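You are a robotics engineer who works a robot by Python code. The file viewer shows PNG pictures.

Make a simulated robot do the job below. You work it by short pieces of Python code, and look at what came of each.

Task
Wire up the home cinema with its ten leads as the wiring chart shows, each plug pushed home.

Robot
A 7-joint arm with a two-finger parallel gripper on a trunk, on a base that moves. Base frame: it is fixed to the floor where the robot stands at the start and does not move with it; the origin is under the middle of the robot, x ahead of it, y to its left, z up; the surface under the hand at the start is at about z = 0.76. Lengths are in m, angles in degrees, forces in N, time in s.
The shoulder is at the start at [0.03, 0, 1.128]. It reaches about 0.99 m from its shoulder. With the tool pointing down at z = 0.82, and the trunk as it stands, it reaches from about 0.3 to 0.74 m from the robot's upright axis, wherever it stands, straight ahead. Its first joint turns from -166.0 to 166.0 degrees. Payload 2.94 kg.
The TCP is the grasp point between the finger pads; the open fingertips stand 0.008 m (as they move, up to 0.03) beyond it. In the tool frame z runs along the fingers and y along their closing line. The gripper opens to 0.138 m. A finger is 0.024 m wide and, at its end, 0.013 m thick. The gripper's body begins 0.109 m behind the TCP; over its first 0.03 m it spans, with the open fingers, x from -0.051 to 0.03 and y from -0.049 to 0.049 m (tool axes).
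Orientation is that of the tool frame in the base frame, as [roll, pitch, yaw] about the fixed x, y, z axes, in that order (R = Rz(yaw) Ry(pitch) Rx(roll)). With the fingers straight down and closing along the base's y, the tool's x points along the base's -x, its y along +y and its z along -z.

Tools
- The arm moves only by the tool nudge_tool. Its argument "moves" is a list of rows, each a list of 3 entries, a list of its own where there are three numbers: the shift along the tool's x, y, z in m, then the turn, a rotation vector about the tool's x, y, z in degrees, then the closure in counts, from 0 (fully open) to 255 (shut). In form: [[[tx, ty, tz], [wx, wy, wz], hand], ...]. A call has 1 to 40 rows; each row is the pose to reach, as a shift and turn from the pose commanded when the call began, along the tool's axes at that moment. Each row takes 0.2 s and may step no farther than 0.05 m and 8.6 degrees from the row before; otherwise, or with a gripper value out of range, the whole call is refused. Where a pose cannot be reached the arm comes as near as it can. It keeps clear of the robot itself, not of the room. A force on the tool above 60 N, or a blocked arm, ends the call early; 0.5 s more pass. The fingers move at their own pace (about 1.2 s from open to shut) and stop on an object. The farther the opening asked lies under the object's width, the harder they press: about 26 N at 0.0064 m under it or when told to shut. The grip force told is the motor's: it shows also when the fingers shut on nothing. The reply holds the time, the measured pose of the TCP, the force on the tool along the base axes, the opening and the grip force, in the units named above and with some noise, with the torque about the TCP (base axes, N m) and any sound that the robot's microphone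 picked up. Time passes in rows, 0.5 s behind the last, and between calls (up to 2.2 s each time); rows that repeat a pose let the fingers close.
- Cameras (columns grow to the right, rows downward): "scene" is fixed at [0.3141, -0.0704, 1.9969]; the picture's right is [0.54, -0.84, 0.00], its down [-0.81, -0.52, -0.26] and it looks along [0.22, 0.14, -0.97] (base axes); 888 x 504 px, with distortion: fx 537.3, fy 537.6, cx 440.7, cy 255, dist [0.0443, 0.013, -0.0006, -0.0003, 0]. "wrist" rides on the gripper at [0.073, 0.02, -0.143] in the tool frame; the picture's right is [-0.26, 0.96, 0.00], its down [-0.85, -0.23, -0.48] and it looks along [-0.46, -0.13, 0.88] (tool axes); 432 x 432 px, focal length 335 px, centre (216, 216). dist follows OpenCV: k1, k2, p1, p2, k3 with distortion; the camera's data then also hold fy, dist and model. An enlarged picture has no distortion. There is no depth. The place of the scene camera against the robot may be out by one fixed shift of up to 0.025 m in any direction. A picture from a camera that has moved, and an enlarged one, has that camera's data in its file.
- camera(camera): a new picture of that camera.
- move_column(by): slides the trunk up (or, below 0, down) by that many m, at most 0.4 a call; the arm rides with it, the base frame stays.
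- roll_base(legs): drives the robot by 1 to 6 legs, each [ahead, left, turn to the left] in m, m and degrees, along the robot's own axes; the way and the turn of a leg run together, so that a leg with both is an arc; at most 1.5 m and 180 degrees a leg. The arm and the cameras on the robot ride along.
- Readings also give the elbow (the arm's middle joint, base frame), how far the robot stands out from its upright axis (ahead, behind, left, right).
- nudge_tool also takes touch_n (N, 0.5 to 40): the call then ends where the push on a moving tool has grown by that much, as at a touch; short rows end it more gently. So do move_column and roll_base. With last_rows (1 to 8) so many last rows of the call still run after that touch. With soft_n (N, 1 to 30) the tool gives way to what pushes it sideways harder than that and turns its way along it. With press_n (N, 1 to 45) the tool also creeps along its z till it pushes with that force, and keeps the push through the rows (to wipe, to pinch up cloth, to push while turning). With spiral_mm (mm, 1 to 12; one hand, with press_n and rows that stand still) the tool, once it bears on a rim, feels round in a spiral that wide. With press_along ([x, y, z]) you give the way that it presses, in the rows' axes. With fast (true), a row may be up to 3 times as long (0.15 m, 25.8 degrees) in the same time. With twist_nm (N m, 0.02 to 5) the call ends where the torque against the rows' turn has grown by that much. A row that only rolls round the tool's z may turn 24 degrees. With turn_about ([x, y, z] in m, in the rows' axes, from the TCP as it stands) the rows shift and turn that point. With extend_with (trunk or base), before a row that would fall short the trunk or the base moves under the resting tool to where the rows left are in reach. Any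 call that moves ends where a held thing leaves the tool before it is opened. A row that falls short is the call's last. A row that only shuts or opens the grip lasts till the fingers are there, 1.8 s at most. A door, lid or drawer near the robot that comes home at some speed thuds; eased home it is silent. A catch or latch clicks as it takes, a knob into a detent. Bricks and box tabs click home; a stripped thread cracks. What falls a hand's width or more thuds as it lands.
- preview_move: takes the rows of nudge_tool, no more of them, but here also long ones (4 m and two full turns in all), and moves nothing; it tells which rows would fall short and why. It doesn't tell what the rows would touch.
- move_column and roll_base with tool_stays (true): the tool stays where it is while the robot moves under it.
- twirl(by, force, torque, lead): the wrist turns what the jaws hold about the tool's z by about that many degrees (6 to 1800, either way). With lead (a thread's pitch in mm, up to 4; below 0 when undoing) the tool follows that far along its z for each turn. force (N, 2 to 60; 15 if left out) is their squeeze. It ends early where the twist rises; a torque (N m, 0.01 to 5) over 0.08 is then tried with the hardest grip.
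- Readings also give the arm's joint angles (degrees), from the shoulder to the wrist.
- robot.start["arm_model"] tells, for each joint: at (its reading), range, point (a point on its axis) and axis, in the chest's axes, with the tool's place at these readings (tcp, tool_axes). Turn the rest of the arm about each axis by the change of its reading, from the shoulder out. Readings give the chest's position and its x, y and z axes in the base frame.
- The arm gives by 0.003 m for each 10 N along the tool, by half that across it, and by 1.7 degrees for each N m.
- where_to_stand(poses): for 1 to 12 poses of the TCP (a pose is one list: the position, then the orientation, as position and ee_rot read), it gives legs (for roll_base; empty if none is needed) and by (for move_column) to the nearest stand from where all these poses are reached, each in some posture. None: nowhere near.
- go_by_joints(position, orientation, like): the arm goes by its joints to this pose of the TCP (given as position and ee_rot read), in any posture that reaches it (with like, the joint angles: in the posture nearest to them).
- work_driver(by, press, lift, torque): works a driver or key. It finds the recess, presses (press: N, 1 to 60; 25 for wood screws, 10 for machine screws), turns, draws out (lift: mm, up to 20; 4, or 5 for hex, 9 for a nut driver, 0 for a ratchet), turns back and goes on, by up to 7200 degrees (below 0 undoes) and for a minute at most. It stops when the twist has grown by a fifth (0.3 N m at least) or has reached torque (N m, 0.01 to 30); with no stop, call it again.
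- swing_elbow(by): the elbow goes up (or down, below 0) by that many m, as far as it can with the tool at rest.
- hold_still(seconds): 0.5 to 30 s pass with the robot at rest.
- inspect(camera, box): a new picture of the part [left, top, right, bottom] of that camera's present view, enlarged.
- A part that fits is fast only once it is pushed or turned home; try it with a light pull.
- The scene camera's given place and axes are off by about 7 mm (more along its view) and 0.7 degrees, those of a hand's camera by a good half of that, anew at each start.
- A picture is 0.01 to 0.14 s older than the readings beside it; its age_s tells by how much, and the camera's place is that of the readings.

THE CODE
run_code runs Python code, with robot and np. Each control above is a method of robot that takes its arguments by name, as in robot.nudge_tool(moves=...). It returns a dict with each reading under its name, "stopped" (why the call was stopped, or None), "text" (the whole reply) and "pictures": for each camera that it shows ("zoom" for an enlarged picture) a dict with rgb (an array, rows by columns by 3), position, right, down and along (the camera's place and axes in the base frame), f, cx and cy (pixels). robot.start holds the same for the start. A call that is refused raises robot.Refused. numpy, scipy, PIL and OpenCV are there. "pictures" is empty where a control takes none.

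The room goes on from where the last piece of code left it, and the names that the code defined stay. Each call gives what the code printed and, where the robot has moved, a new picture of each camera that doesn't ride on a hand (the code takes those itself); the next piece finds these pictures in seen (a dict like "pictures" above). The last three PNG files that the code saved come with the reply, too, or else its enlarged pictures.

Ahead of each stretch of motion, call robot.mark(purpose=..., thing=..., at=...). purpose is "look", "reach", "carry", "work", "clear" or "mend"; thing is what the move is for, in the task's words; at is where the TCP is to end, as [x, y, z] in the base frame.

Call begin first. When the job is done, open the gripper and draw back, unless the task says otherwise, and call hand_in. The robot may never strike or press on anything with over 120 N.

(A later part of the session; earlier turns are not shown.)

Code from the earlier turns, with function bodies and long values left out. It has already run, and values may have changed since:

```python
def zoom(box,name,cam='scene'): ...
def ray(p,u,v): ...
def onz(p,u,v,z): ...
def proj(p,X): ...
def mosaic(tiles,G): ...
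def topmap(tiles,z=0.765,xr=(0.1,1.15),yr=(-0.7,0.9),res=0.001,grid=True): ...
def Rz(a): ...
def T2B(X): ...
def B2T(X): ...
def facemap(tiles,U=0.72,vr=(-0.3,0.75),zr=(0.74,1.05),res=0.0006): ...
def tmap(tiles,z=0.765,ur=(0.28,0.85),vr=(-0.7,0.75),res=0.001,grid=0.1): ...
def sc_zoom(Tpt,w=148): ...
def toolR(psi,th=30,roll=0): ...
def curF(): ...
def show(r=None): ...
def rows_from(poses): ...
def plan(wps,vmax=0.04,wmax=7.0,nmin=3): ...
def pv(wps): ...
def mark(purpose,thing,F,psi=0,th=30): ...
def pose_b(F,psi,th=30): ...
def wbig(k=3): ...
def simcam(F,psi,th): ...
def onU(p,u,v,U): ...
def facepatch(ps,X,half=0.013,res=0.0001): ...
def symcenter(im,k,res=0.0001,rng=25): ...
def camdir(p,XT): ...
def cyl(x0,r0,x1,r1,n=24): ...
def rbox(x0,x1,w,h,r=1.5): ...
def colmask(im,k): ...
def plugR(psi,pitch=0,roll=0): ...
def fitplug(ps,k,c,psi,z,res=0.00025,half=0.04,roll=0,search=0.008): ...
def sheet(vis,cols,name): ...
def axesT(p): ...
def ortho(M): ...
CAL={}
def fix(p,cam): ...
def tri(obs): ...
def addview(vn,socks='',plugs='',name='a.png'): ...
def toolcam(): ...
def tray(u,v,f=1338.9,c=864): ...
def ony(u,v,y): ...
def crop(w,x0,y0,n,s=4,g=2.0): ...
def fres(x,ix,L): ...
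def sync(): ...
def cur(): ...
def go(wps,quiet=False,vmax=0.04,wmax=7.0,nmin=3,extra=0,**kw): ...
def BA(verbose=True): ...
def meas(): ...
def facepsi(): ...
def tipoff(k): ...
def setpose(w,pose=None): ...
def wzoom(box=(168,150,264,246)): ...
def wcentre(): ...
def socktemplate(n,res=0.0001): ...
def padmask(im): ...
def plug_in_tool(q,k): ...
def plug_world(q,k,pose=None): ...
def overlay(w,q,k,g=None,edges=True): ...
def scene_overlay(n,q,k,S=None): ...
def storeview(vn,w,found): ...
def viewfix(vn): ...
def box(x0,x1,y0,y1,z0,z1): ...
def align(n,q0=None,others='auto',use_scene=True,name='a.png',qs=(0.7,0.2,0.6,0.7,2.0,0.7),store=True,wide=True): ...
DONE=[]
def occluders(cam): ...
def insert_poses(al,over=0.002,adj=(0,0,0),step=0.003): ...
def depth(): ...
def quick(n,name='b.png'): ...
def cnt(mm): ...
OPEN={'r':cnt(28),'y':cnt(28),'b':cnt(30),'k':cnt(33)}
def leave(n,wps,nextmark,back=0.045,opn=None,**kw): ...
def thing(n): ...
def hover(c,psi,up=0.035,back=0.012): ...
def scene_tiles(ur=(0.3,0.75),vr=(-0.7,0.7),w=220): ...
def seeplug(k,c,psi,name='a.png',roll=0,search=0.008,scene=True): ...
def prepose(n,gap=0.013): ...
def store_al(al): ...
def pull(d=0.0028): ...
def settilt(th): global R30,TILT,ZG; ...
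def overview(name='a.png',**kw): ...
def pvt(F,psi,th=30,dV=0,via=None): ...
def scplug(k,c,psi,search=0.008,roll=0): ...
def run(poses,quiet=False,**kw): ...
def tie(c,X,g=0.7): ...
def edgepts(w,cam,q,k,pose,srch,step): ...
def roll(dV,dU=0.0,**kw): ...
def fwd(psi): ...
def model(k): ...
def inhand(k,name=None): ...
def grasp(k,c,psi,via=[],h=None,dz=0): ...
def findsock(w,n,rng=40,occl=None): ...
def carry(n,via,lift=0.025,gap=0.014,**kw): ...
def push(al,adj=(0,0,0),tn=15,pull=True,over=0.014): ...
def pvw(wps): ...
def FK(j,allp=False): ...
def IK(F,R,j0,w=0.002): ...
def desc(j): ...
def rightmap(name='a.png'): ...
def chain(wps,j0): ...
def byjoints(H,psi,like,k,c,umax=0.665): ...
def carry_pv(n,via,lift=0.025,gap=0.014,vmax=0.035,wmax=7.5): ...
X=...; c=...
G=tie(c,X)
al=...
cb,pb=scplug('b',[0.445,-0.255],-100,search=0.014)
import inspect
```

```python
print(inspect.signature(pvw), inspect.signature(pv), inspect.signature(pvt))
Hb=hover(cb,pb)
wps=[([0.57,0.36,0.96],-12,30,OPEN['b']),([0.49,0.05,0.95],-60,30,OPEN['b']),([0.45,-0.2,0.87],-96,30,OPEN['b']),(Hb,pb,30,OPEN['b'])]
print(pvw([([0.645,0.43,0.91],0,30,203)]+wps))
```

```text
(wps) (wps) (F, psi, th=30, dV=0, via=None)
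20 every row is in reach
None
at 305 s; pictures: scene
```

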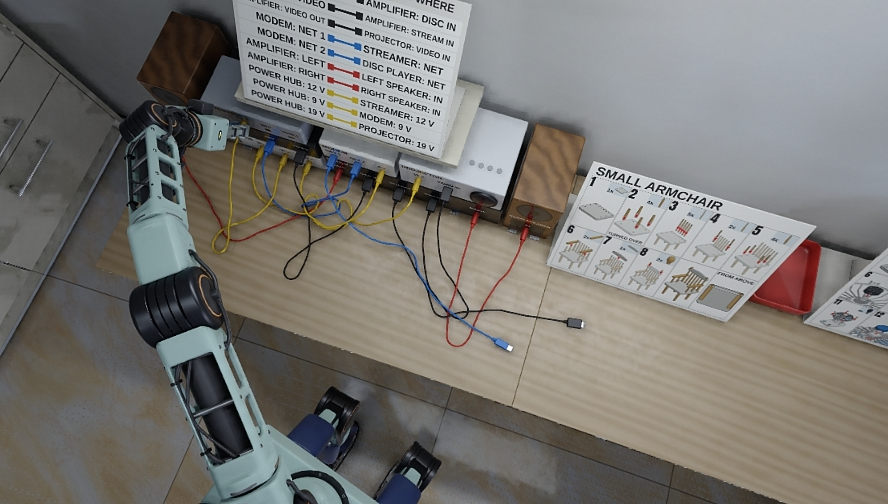

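```python
c,psi=cb,pb
leave('S12',wps,('reach',thing('SNET'),c,psi),wmax=8,vmax=0.042)
X,psi2=seeplug('b',c,psi,scene=False); print(X,psi2)
```

```text
released: open 0.0281 f [0.1 0.6 0.3]
23 rows; measured - target mm [ 2.5 -1.  -3.2] elbow [0.32 0.05 1.34]
F [ 0.4456 -0.2491  0.798 ] psi -100.93 th 30.01 roll 0.01 | fT [0.1 0.2 0.2] tq [0.03 0.   0.  ] open 0.0293 grip 0.0 | j [-30.2, 50.7, -33.4, 110.8, -10.9, 25.9, 103.2] stop: None
    joints allow a turn about the tool's z of: [130.0, -320.0]
wrist [ 0.4398 -0.2613  0.7662] -101.5
[ 0.43980716 -0.26129753  0.7662    ] -101.48285447104269
at 311 s; pictures: scene, a.png
```

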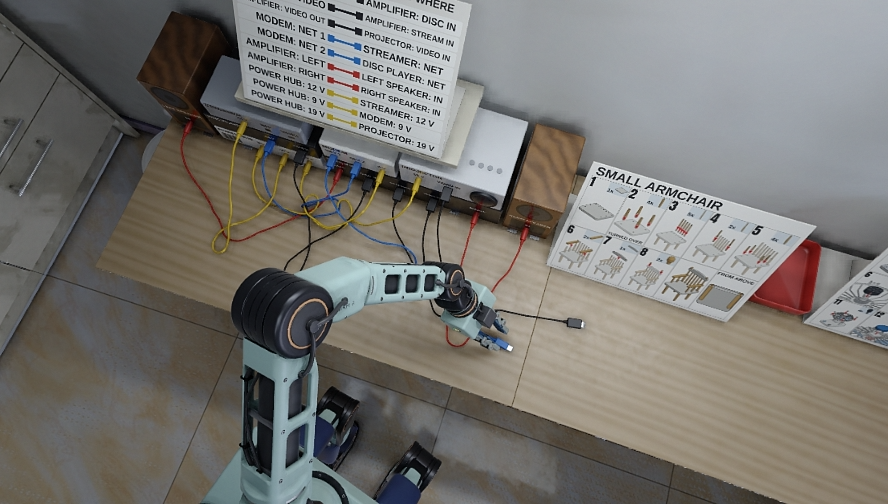

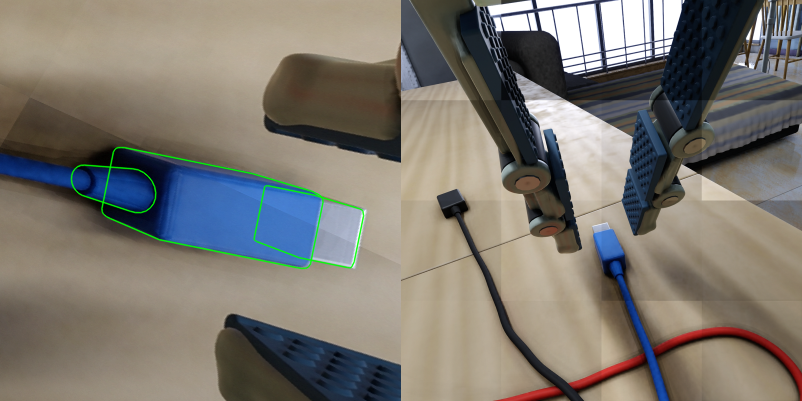

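```python
G=tie(c,X); print(G)
al=None
if grasp('b',G,-101.3):
    al=carry_pv('SNET',[([0.45,-0.19,0.89],-88),([0.47,0.06,0.97],-50),([0.53,0.32,0.96],-10),([0.62,0.376,0.912],0)],lift=0.03,gap=0.017)
```

```text
hand corrected by [ 0.5  0.4 -0.6] grasp at [ 0.4405 -0.2603  0.7662]
[ 0.44050239 -0.2603021   0.7662    ]
9 rows; measured - target mm [-2.5 -0.7  2.1] elbow [0.34 0.05 1.32]
F [ 0.4392 -0.2607  0.7667] psi -101.28 th 29.97 roll -0.01 | fT [-1.3 -0.1  0.3] tq [ 0.02  0.01 -0.03] open 0.0153 grip 25.8 | j [-28.2, 54.9, -32.6, 110.3, -10.0, 22.2, 103.5] stop: None
    mean force: [0.15, 0.03, 0.12]
    joints allow a turn about the tool's z of: [130.0, -320.0]
grasp ok
in hand q [ 0.56 -0.19 -1.51 -0.54  0.8   0.2 ] score 39.6
28 every row is in reach
27 rows; measured - target mm [0.1 0.4 2.3] elbow [0.26 0.19 1.33]
F [0.6627 0.3761 0.9048] psi 0.20 th 29.93 roll 0.16 | fT [0.4 0.6 0. ] tq [ 0.03 -0.01  0.  ] open 0.0153 grip 25.8 | j [-55.5, 52.0, -4.0, 70.5, -25.9, 36.2, 57.2] stop: None
    joints allow a turn about the tool's z of: [160.0, -250.0]
SNET [-0.1  0.8] 0.95/0.45
tool shift [-1.5  0.2  0.  -0.1 -0.2  0.4] q [ 0.36 -0.24 -1.39 -0.6   1.25  0.13] edges {'wrist': 79, 'scene': 49} scene socket 0.94 [ 0.  -0.1 -0.1]
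socket - tip mm [18.51 -1.09 -2.93]
at 319 s; pictures: scene, a.png
```

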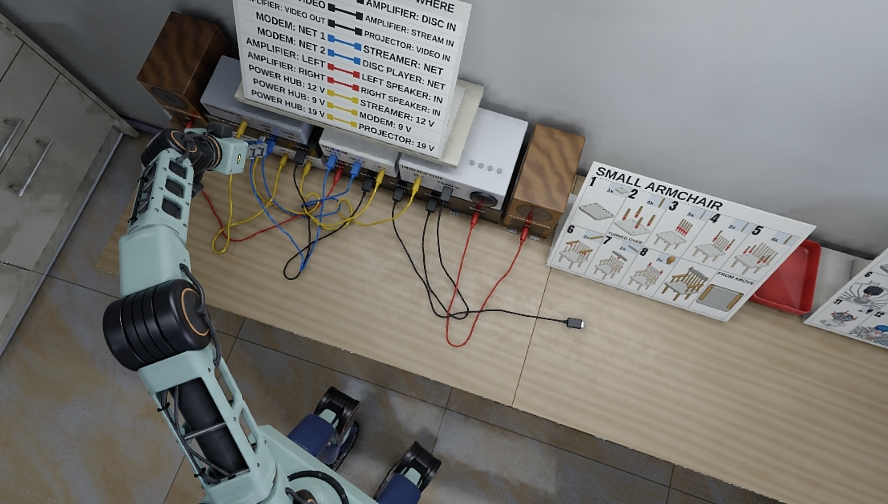

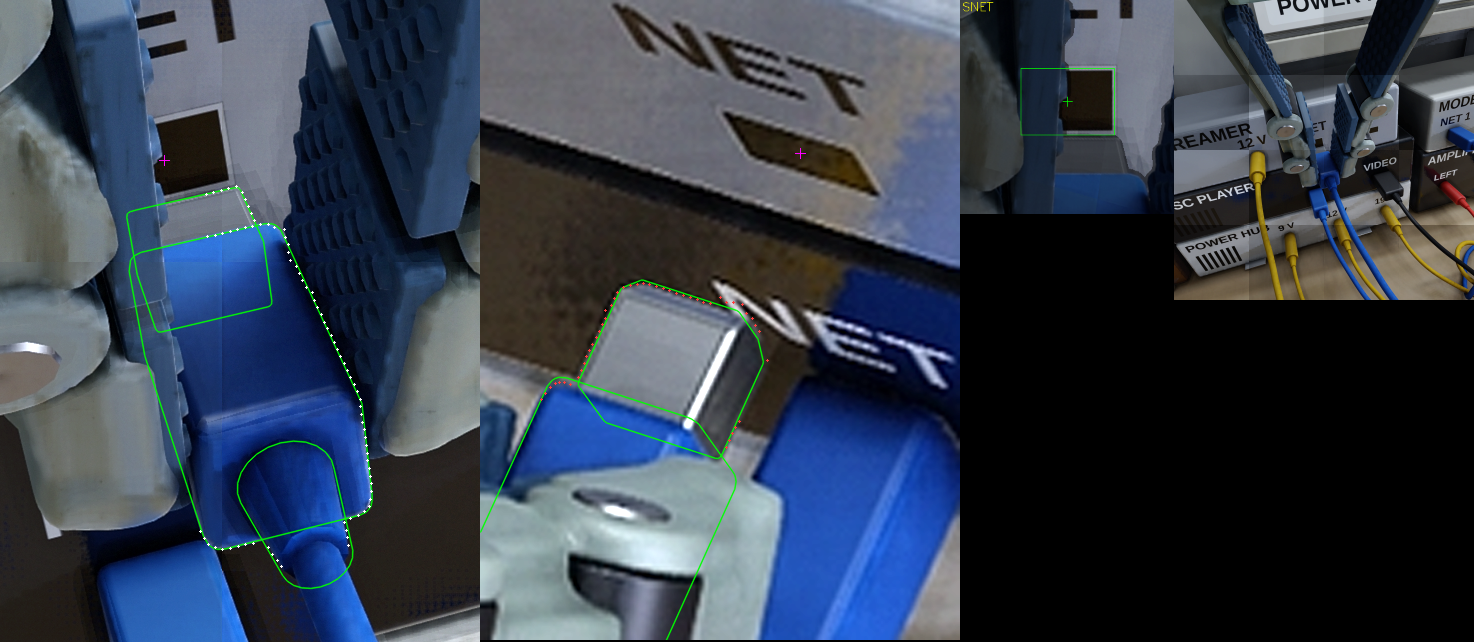

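```python
r=push(al,tn=15)
ck,pk=scplug('k',[0.539,-0.407],-80,search=0.014); print(ck,pk)
```

```text
17 rows; measured - target mm [-10.4   0.3  -0.5] elbow [0.28 0.18 1.3 ]
F [0.6927 0.3753 0.9019] psi 0.54 th 28.99 roll 0.03 | fT [ 1.1  0.6 -0.6] tq [ 0.02 -0.04  0.06] open 0.0153 grip 26.4 | j [-52.0, 56.7, -1.4, 61.1, -24.1, 40.7, 51.8] stop: None
    joints allow a turn about the tool's z of: [150.0, -240.0]
    a touch in row 13; it went on from row 15
    heard: snap
tip - socket [array([13. ,  0.3, -0.4]), array([13. ,  0.3, -0.4])] pin 12
HOME
scene sees [ 0.5378 -0.4027  0.7652] -80.5
[ 0.53775188 -0.40265032  0.7652    ] -80.53907648138605
at 323 s; pictures: scene, b.png
```

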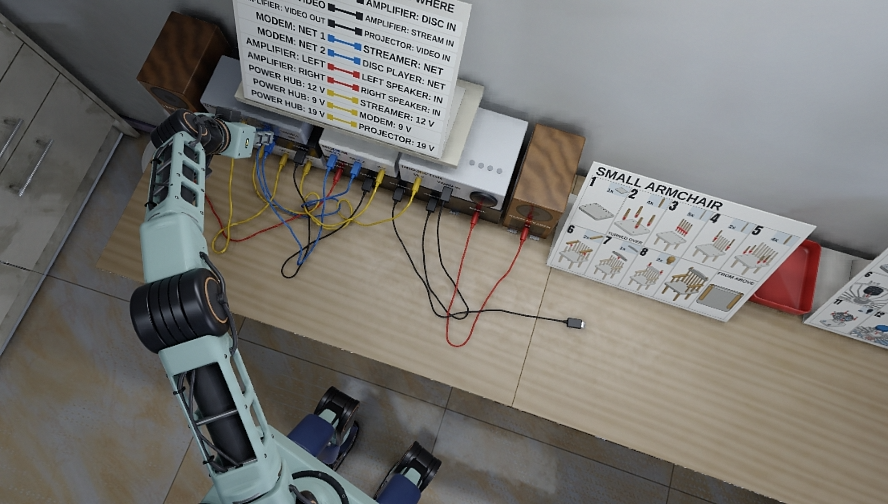

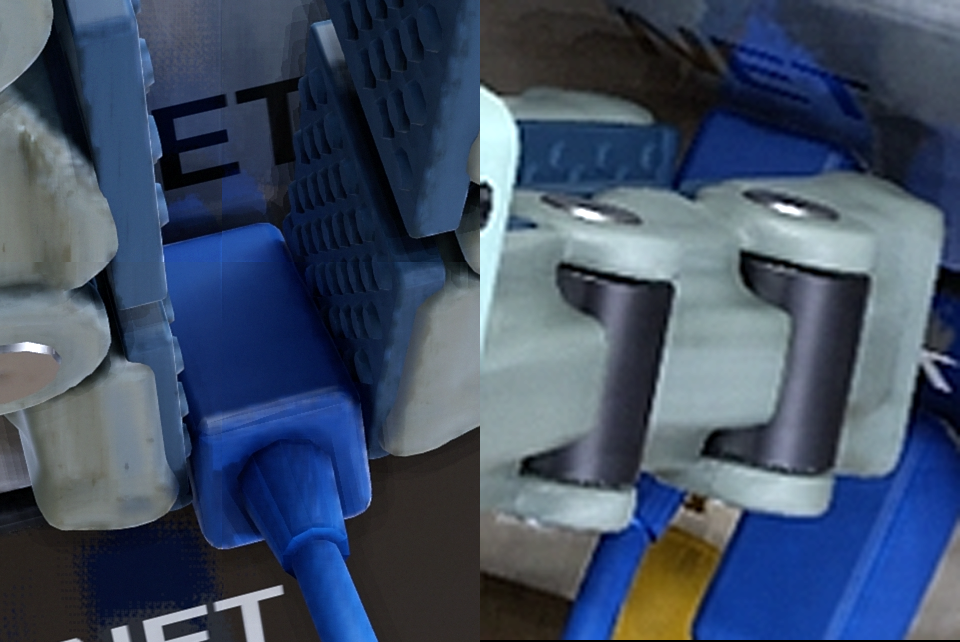

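```python
z=robot.inspect(camera='scene',box=[370,170,600,360])
Hk=hover(ck,pk)
wps=[([0.57,0.30,0.96],-12,30,OPEN['k']),([0.52,-0.03,0.96],-45,30,OPEN['k']),([0.53,-0.33,0.88],-76,30,OPEN['k']),(Hk,pk,30,OPEN['k'])]
pvw([([0.648,0.375,0.91],0,30,203)]+wps)
from PIL import Image
Image.fromarray(z['pictures']['zoom']['rgb']).save('a.png')
```

```text
22 every row is in reach
at 323 s; pictures: scene, a.png
```

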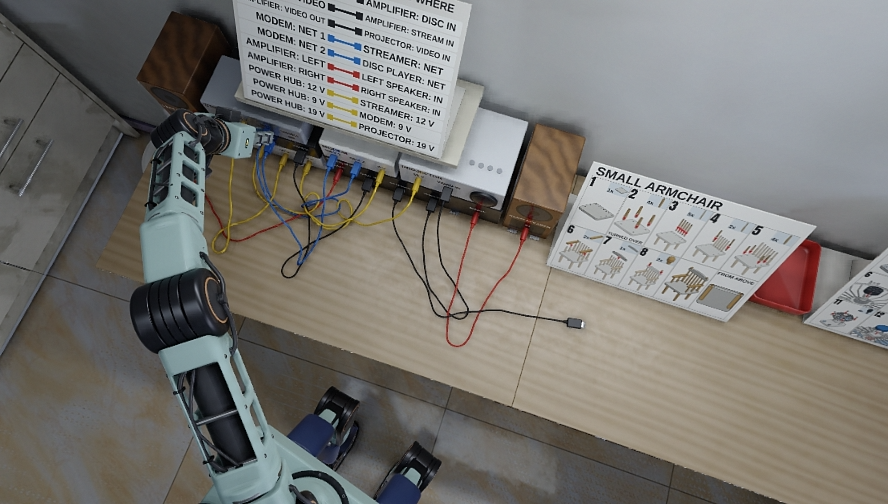

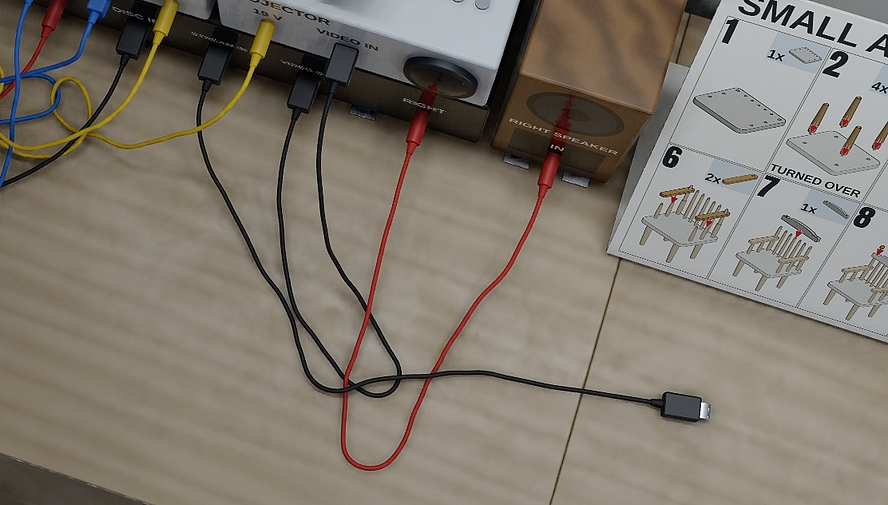

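```python
c,psi=ck,pk
leave('SNET',wps,('reach',thing('SVID'),c,psi),wmax=8,vmax=0.042)
X,psi2=seeplug('k',c,psi,scene=False); print(X,psi2)
```

```text
released: open 0.0301 f [-0.4 -0.3 -0.1]
25 rows; measured - target mm [ 1.9 -0.   0.9] elbow [ 0.34 -0.06  1.31]
F [ 0.5376 -0.3908  0.801 ] psi -80.31 th 30.05 roll -0.18 | fT [ 0.4  0.1 -0.2] tq [-0.01  0.03  0.  ] open 0.0336 grip 0.0 | j [-8.1, 55.5, -26.7, 92.3, -12.6, 20.5, 71.9] stop: None
    joints allow a turn about the tool's z of: [160.0, -280.0]
wrist [ 0.5358 -0.402   0.7652] -82.7
[ 0.53584128 -0.40197454  0.7652    ] -82.69319908494529
at 329 s; pictures: scene, a.png
```

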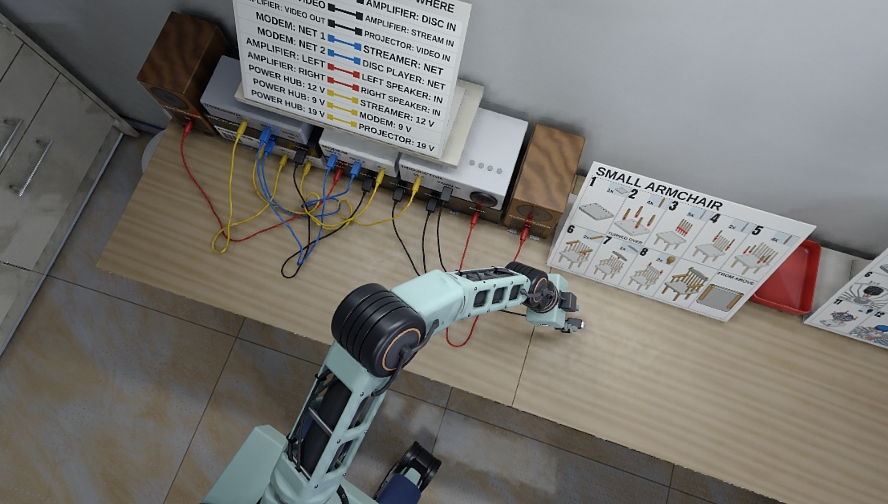

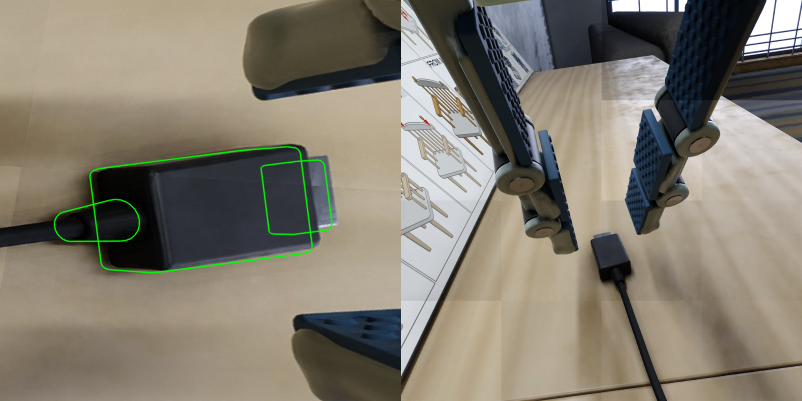

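```python
G=tie(c,X+0.0015*fwd(psi)); print(G)
al=None
if grasp('k',G,-81.0):
    al=carry_pv('SVID',[([0.51,-0.32,0.89],-70),([0.47,-0.02,0.97],-40),([0.53,0.26,0.96],-8),([0.62,0.32,0.912],0)],lift=0.03,gap=0.016)
```

```text
hand corrected by [ 1.2  0.3 -0.3] grasp at [ 0.5373 -0.4029  0.7652]
[ 0.53725267 -0.40289147  0.7652    ]
9 rows; measured - target mm [-0.9 -0.6  1.5] elbow [ 0.35 -0.07  1.28]
F [ 0.5368 -0.4032  0.7663] psi -81.09 th 30.06 roll 0.08 | fT [ 0.3 -1.4  0.2] tq [-0.01  0.01  0.02] open 0.0214 grip 25.5 | j [-6.4, 60.2, -26.4, 89.9, -11.5, 18.0, 72.8] stop: None
    mean force: [0.18, -0.13, 0.08]
    joints allow a turn about the tool's z of: [160.0, -280.0]
grasp ok
in hand q [ 0.73  0.09 -1.09 -0.35 -0.21 -0.24] score 52.8
30 every row is in reach
29 rows; measured - target mm [ 2.2 -1.4  0.1] elbow [0.26 0.16 1.34]
F [0.6677 0.3193 0.9023] psi 0.30 th 29.86 roll 0.06 | fT [-0.3  0.1 -0.5] tq [-0.01  0.   -0.01] open 0.0214 grip 25.7 | j [-51.4, 47.8, -4.5, 79.2, -25.6, 30.4, 53.8] stop: None
    joints allow a turn about the tool's z of: [170.0, -250.0]
SVID [0.1 0.4] 0.95/0.70
tool shift [ 0.4 -0.1 -0.6 -0.   0.  -0.1] q [ 0.82  0.13 -1.17  0.07  0.13 -0.22] edges {'wrist': 100, 'scene': 50} scene socket 0.94 [ 0.   0.  -0.3]
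socket - tip mm [13.26  0.28  0.58]
at 338 s; pictures: scene, a.png
```

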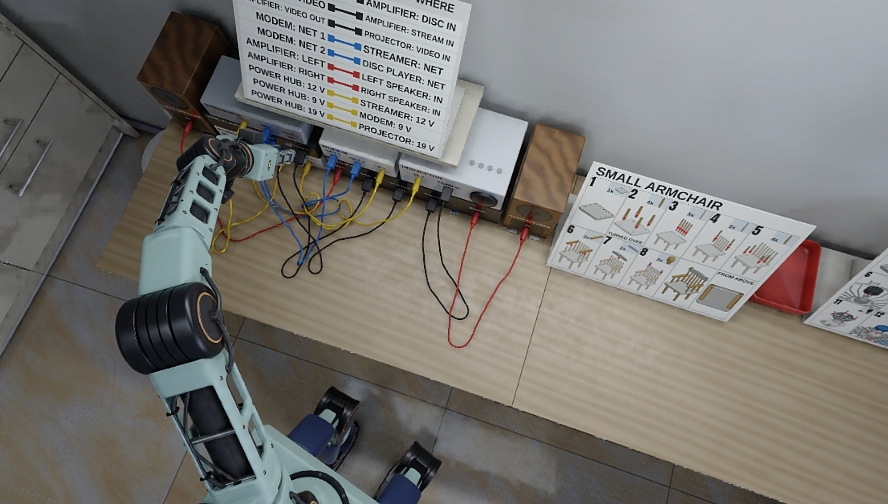

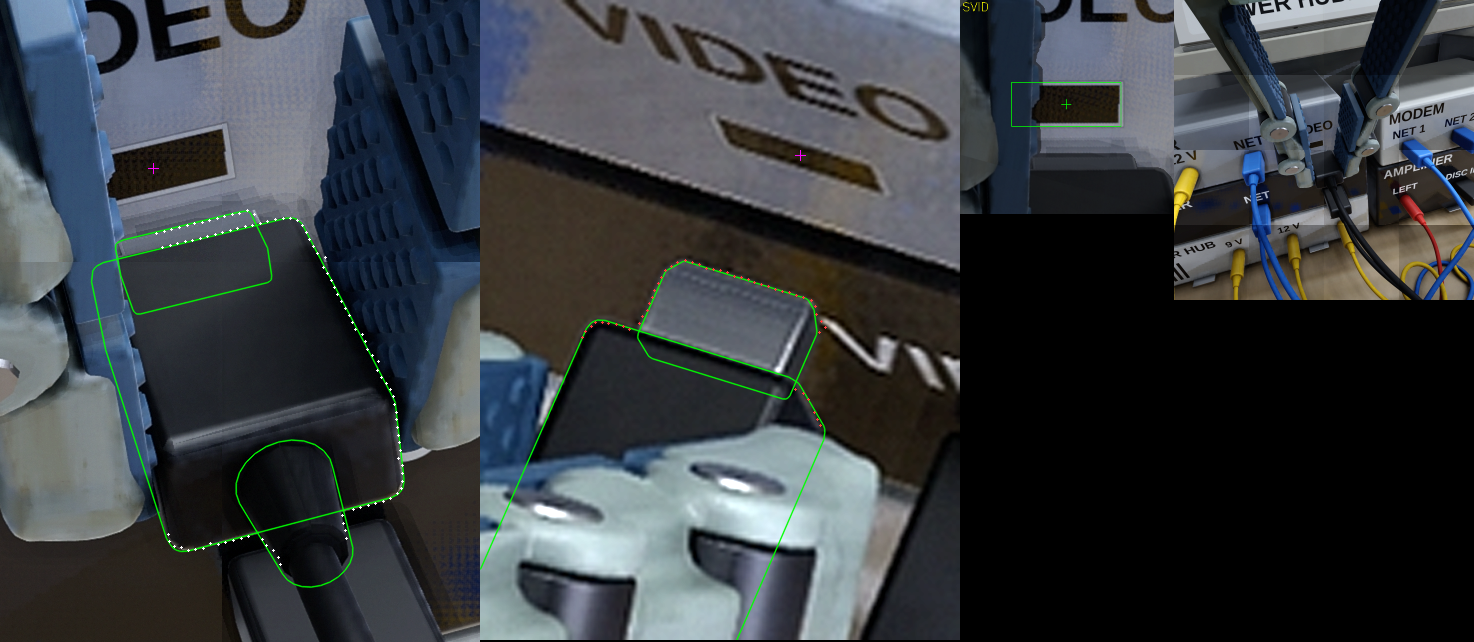

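```python
r=push(al,tn=15)
```

```text
16 rows; measured - target mm [-12.3   1.1   0.8] elbow [0.28 0.16 1.33]
F [0.6896 0.3207 0.903 ] psi 0.08 th 29.66 roll 0.19 | fT [-2.2 -0.7  0.1] tq [-0.02  0.01  0.01] open 0.0214 grip 26.1 | j [-49.5, 50.7, -3.3, 73.3, -24.5, 33.1, 51.4] stop: None
    joints allow a turn about the tool's z of: [170.0, -240.0]
    a touch in row 14; it went on from row 15
    heard: snap
tip - socket [array([8.1, 1.2, 0.7]), array([8.1, 1.2, 0.7])] pin 9
HOME
at 341 s; pictures: scene, b.png
```

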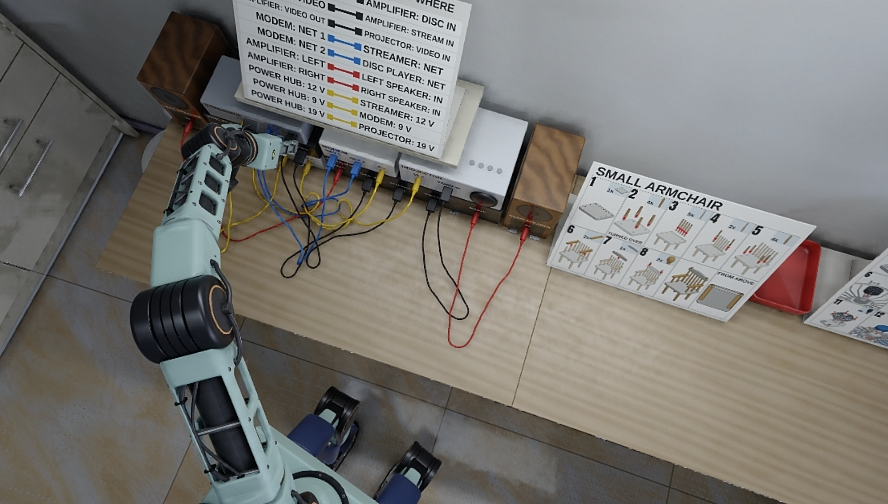

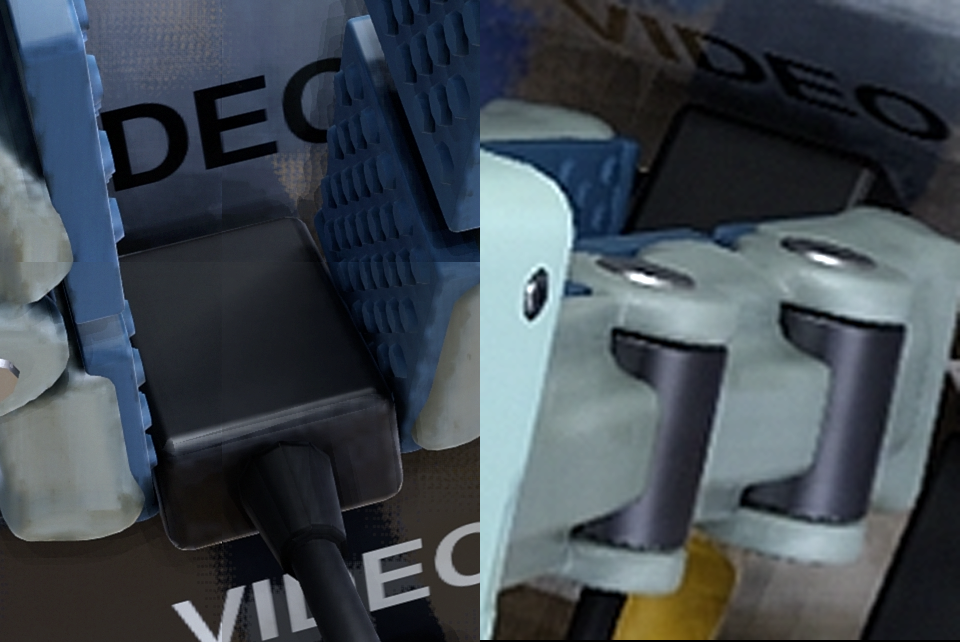

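```python
Fe=[0.46,0.30,1.02]
wps=[([0.58,0.315,0.965],0,30,150),(Fe,0,30,0)]
pvw([([0.645,0.32,0.915],0,30,193)]+wps)
leave('SVID',wps,('clear','the wired home cinema',np.array(Fe),0),wmax=8,vmax=0.035)
print(DONE,len(DONE))
```

```text
8 every row is in reach
released: open 0.034 f [ 0.1  0.4 -0.1]
10 rows; measured - target mm [-0.6 -1.4 -0.6] elbow [0.1  0.09 1.47]
F [0.4594 0.2988 1.0195] psi 0.02 th 30.25 roll -0.04 | fT [0.4 1.1 0.1] tq [-0.04  0.   -0.01] open 0.1378 grip 0.1 | j [-72.9, 14.5, -11.4, 114.1, -34.6, 35.5, 73.5] stop: None
    joints allow a turn about the tool's z of: [30.0, -260.0]
['RSPK', 'ARIGHT', 'AOUT', 'PVID', 'HUB19', 'ALEFT', 'LSPK', 'ADISC', 'DVID', 'NET2', 'ASTR', 'P19', 'M9', 'NET1', 'HUB9', 'HUB12', 'DNET', 'S12', 'SNET', 'SVID'] 20
at 345 s; pictures: scene
```

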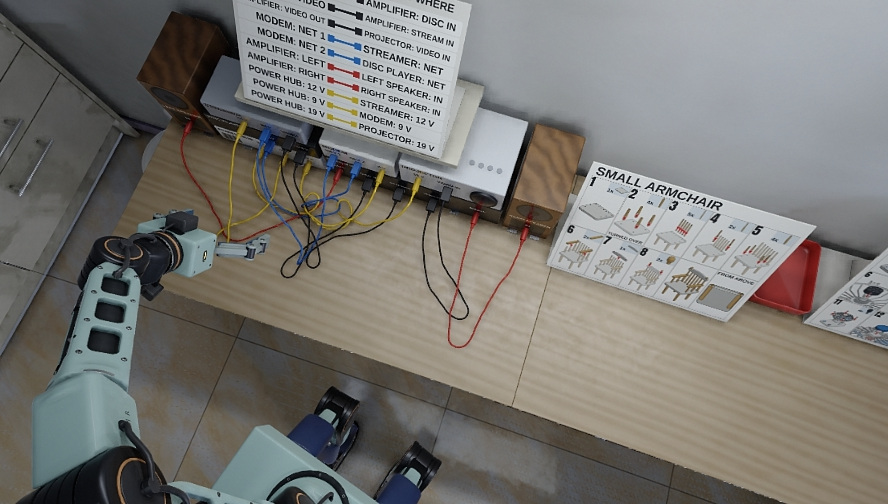

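```python
import cv2
names=list(CAL['S'].keys()); print(names)
tiles=[]
for n in DONE:
    p=np.array(CAL['S'][n])+[-0.012,0,0]
    zc=sc_zoom(p,w=70)
    im=zc['rgb'] if isinstance(zc,dict) and 'rgb' in zc else zc['pictures']['zoom']['rgb']
    h,w=im.shape[:2]
    im=cv2.resize(np.ascontiguousarray(im[:,(w-h)//2-40:(w+h)//2+40]),(300,260),interpolation=cv2.INTER_AREA)
    im=(255*(im/255.)**0.7).astype(np.uint8)
    cv2.putText(im,n,(4,18),cv2.FONT_HERSHEY_SIMPLEX,0.6,(0,255,0),2)
    tiles.append(im)
Image.fromarray(np.vstack([np.hstack(tiles[i*5:i*5+5]) for i in range(4)])).save('a.png')
z=robot.inspect(camera='scene',box=[170,100,440,290]); Image.fromarray(z['pictures']['zoom']['rgb']).save('b.png')
w=wbig(2)
im=w['rgb'] if isinstance(w,dict) else w
Image.fromarray(np.asarray(im)).save('c.png')
```

```text
['LSPK', 'HUB9', 'HUB12', 'HUB19', 'DNET', 'DVID', 'S12', 'SNET', 'SVID', 'NET1', 'NET2', 'M9', 'ALEFT', 'ADISC', 'ASTR', 'AOUT', 'ARIGHT', 'P19', 'PVID', 'RSPK']
at 345 s; pictures: a.png, b.png, c.png
```

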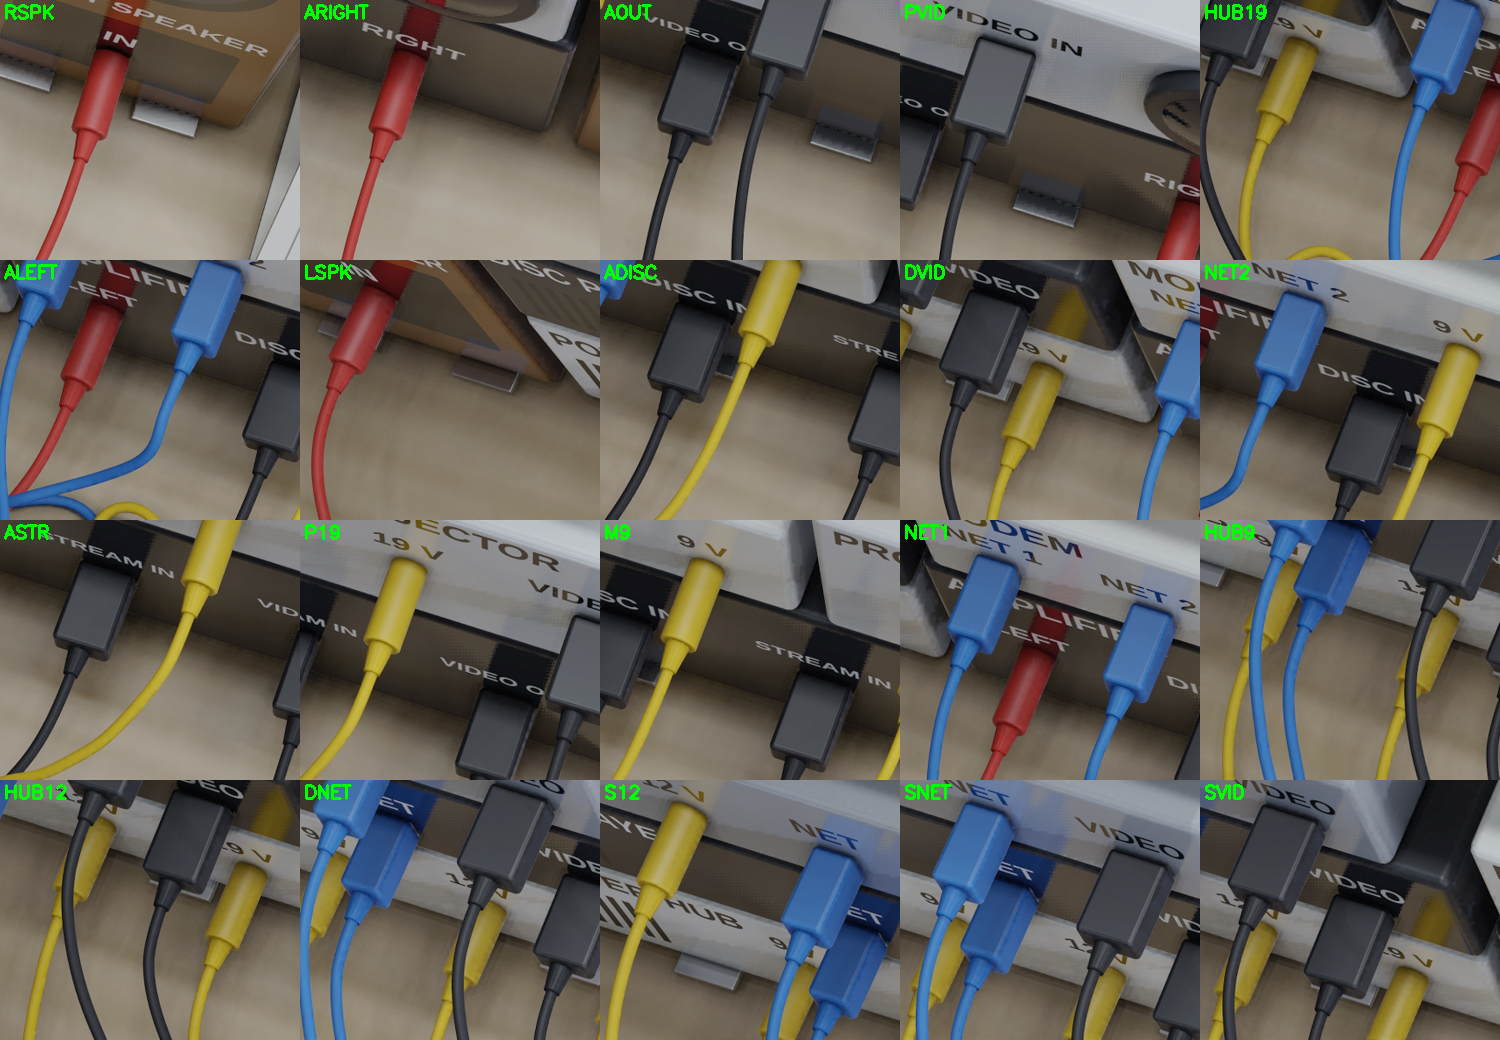

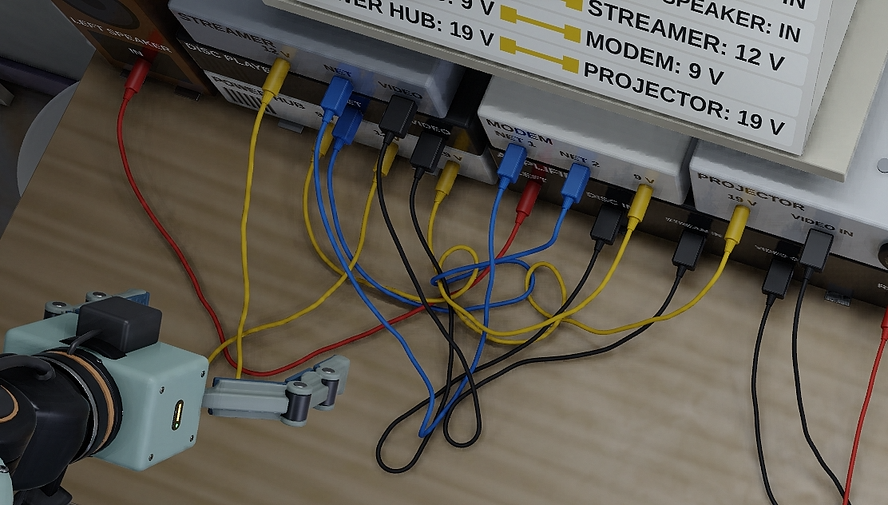

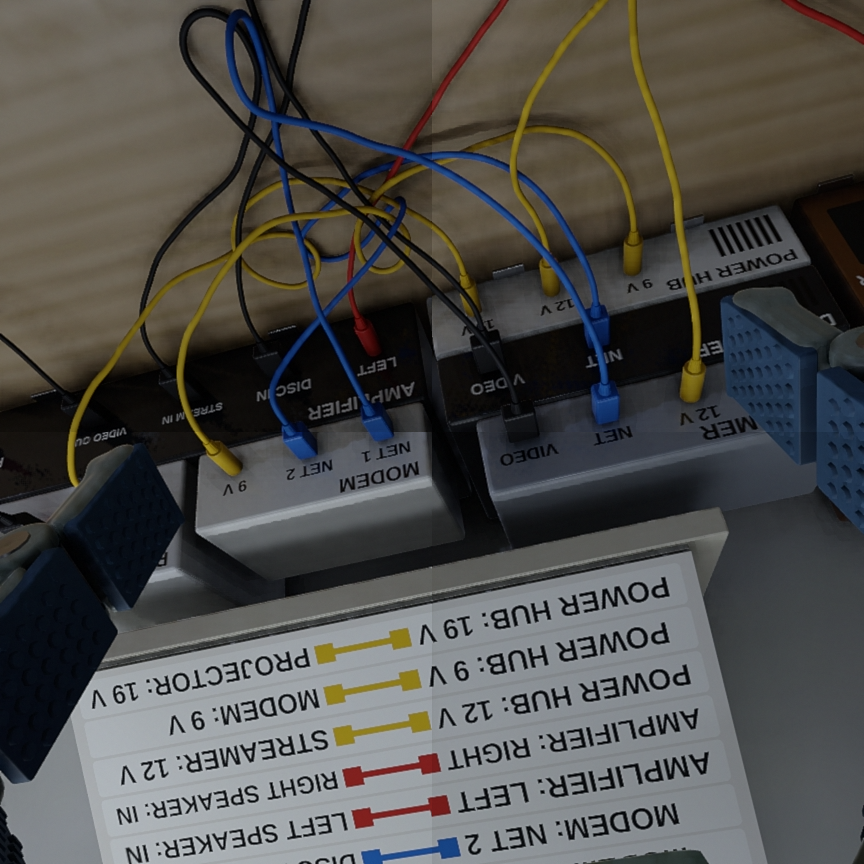

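```python
z=robot.inspect(camera='scene',box=[250,160,400,245]); 
im=z['pictures']['zoom']['rgb']; Image.fromarray(im).resize((1500,int(1500*im.shape[0]/im.shape[1])),Image.LANCZOS).save('a.png')
z=robot.inspect(camera='wrist',box=[95,50,275,170]); 
im=z['pictures']['zoom']['rgb']; im=(255*(im/255.)**0.7).astype(np.uint8)[::-1,::-1]; Image.fromarray(im).resize((1300,int(1300*im.shape[0]/im.shape[1])),Image.LANCZOS).save('b.png')
s0=robot.start['pictures']['scene']['rgb']; s1=robot.camera(camera='scene')['pictures']['scene']['rgb']
Image.fromarray(np.vstack([s0,s1])).save('c.png')
```

```text
at 345 s; pictures: a.png, b.png, c.png
```

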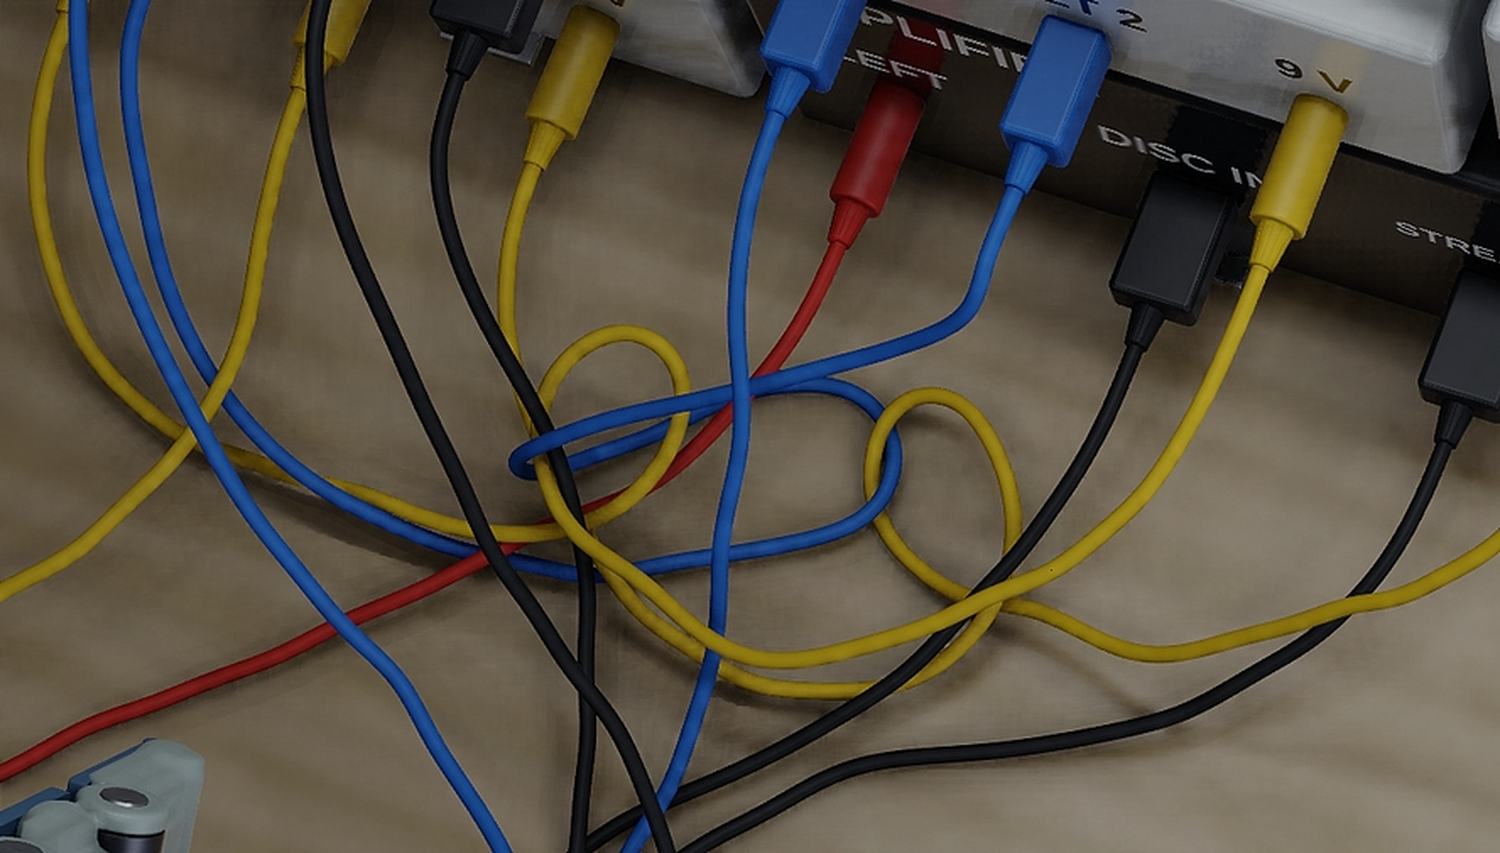

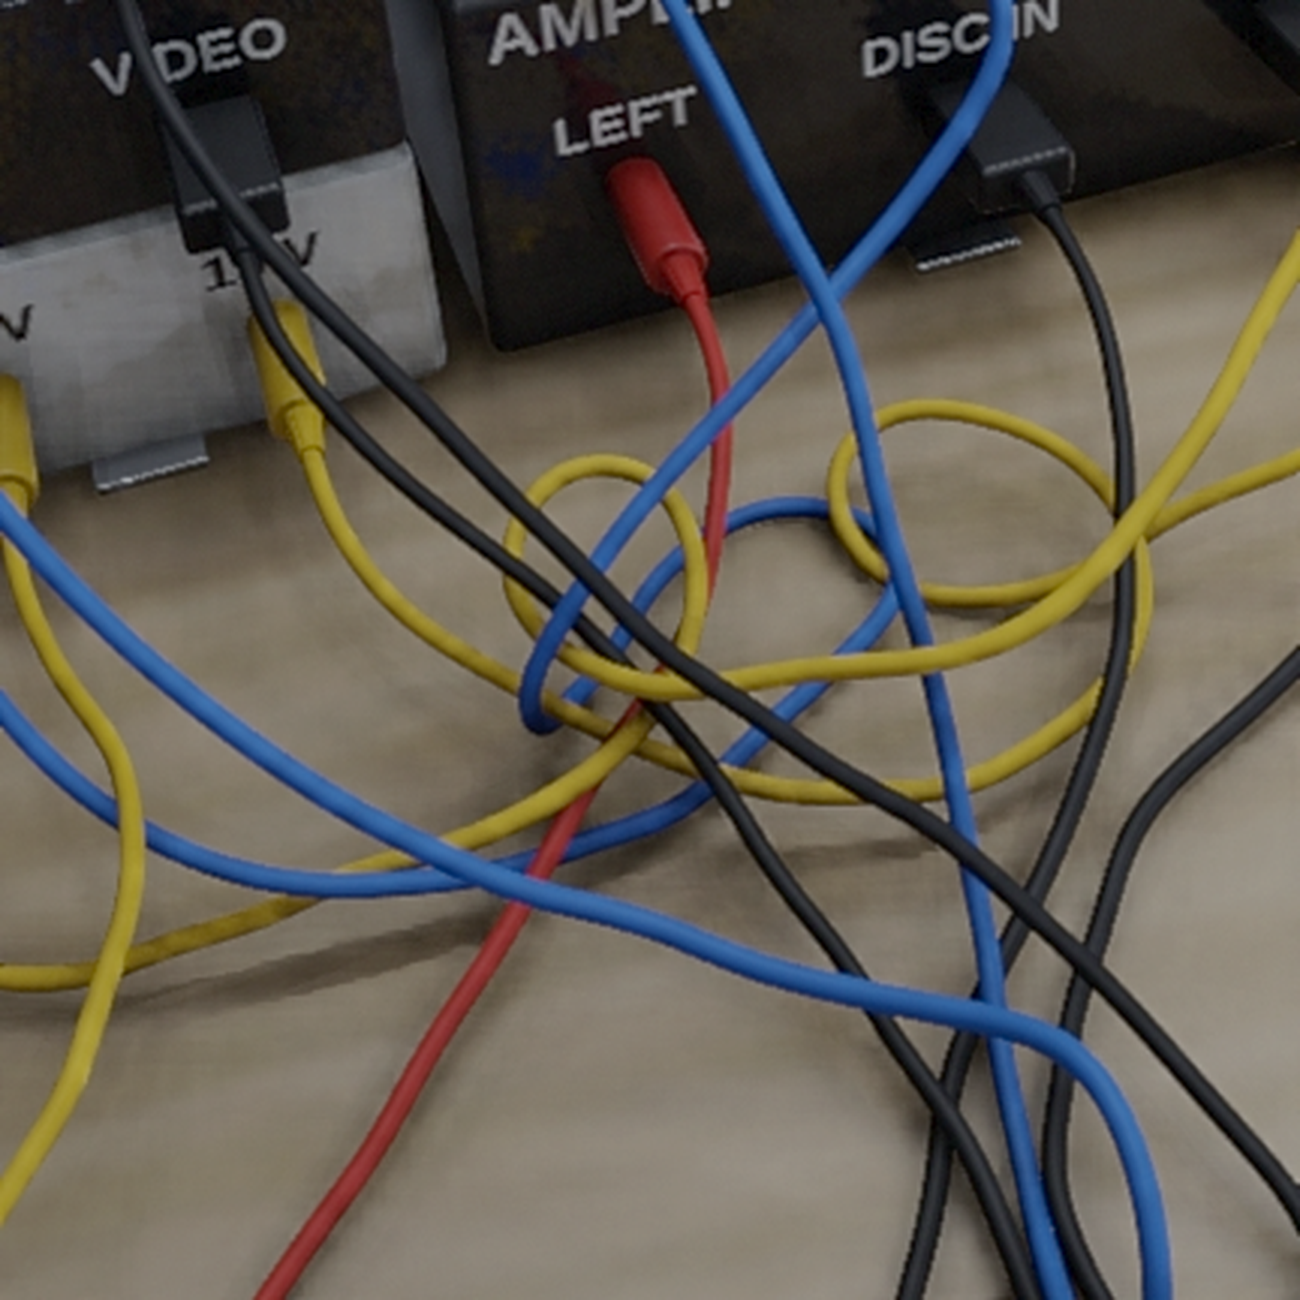

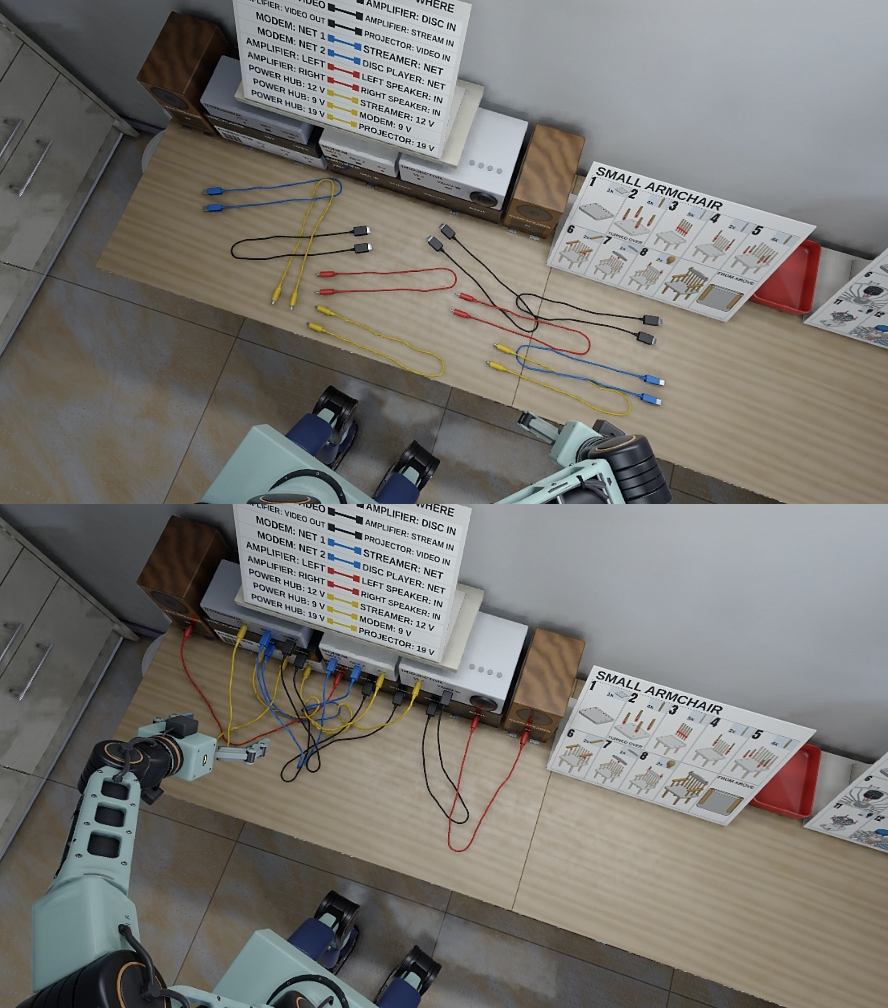

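Request:
hand_in()

```text
Handed in.
```

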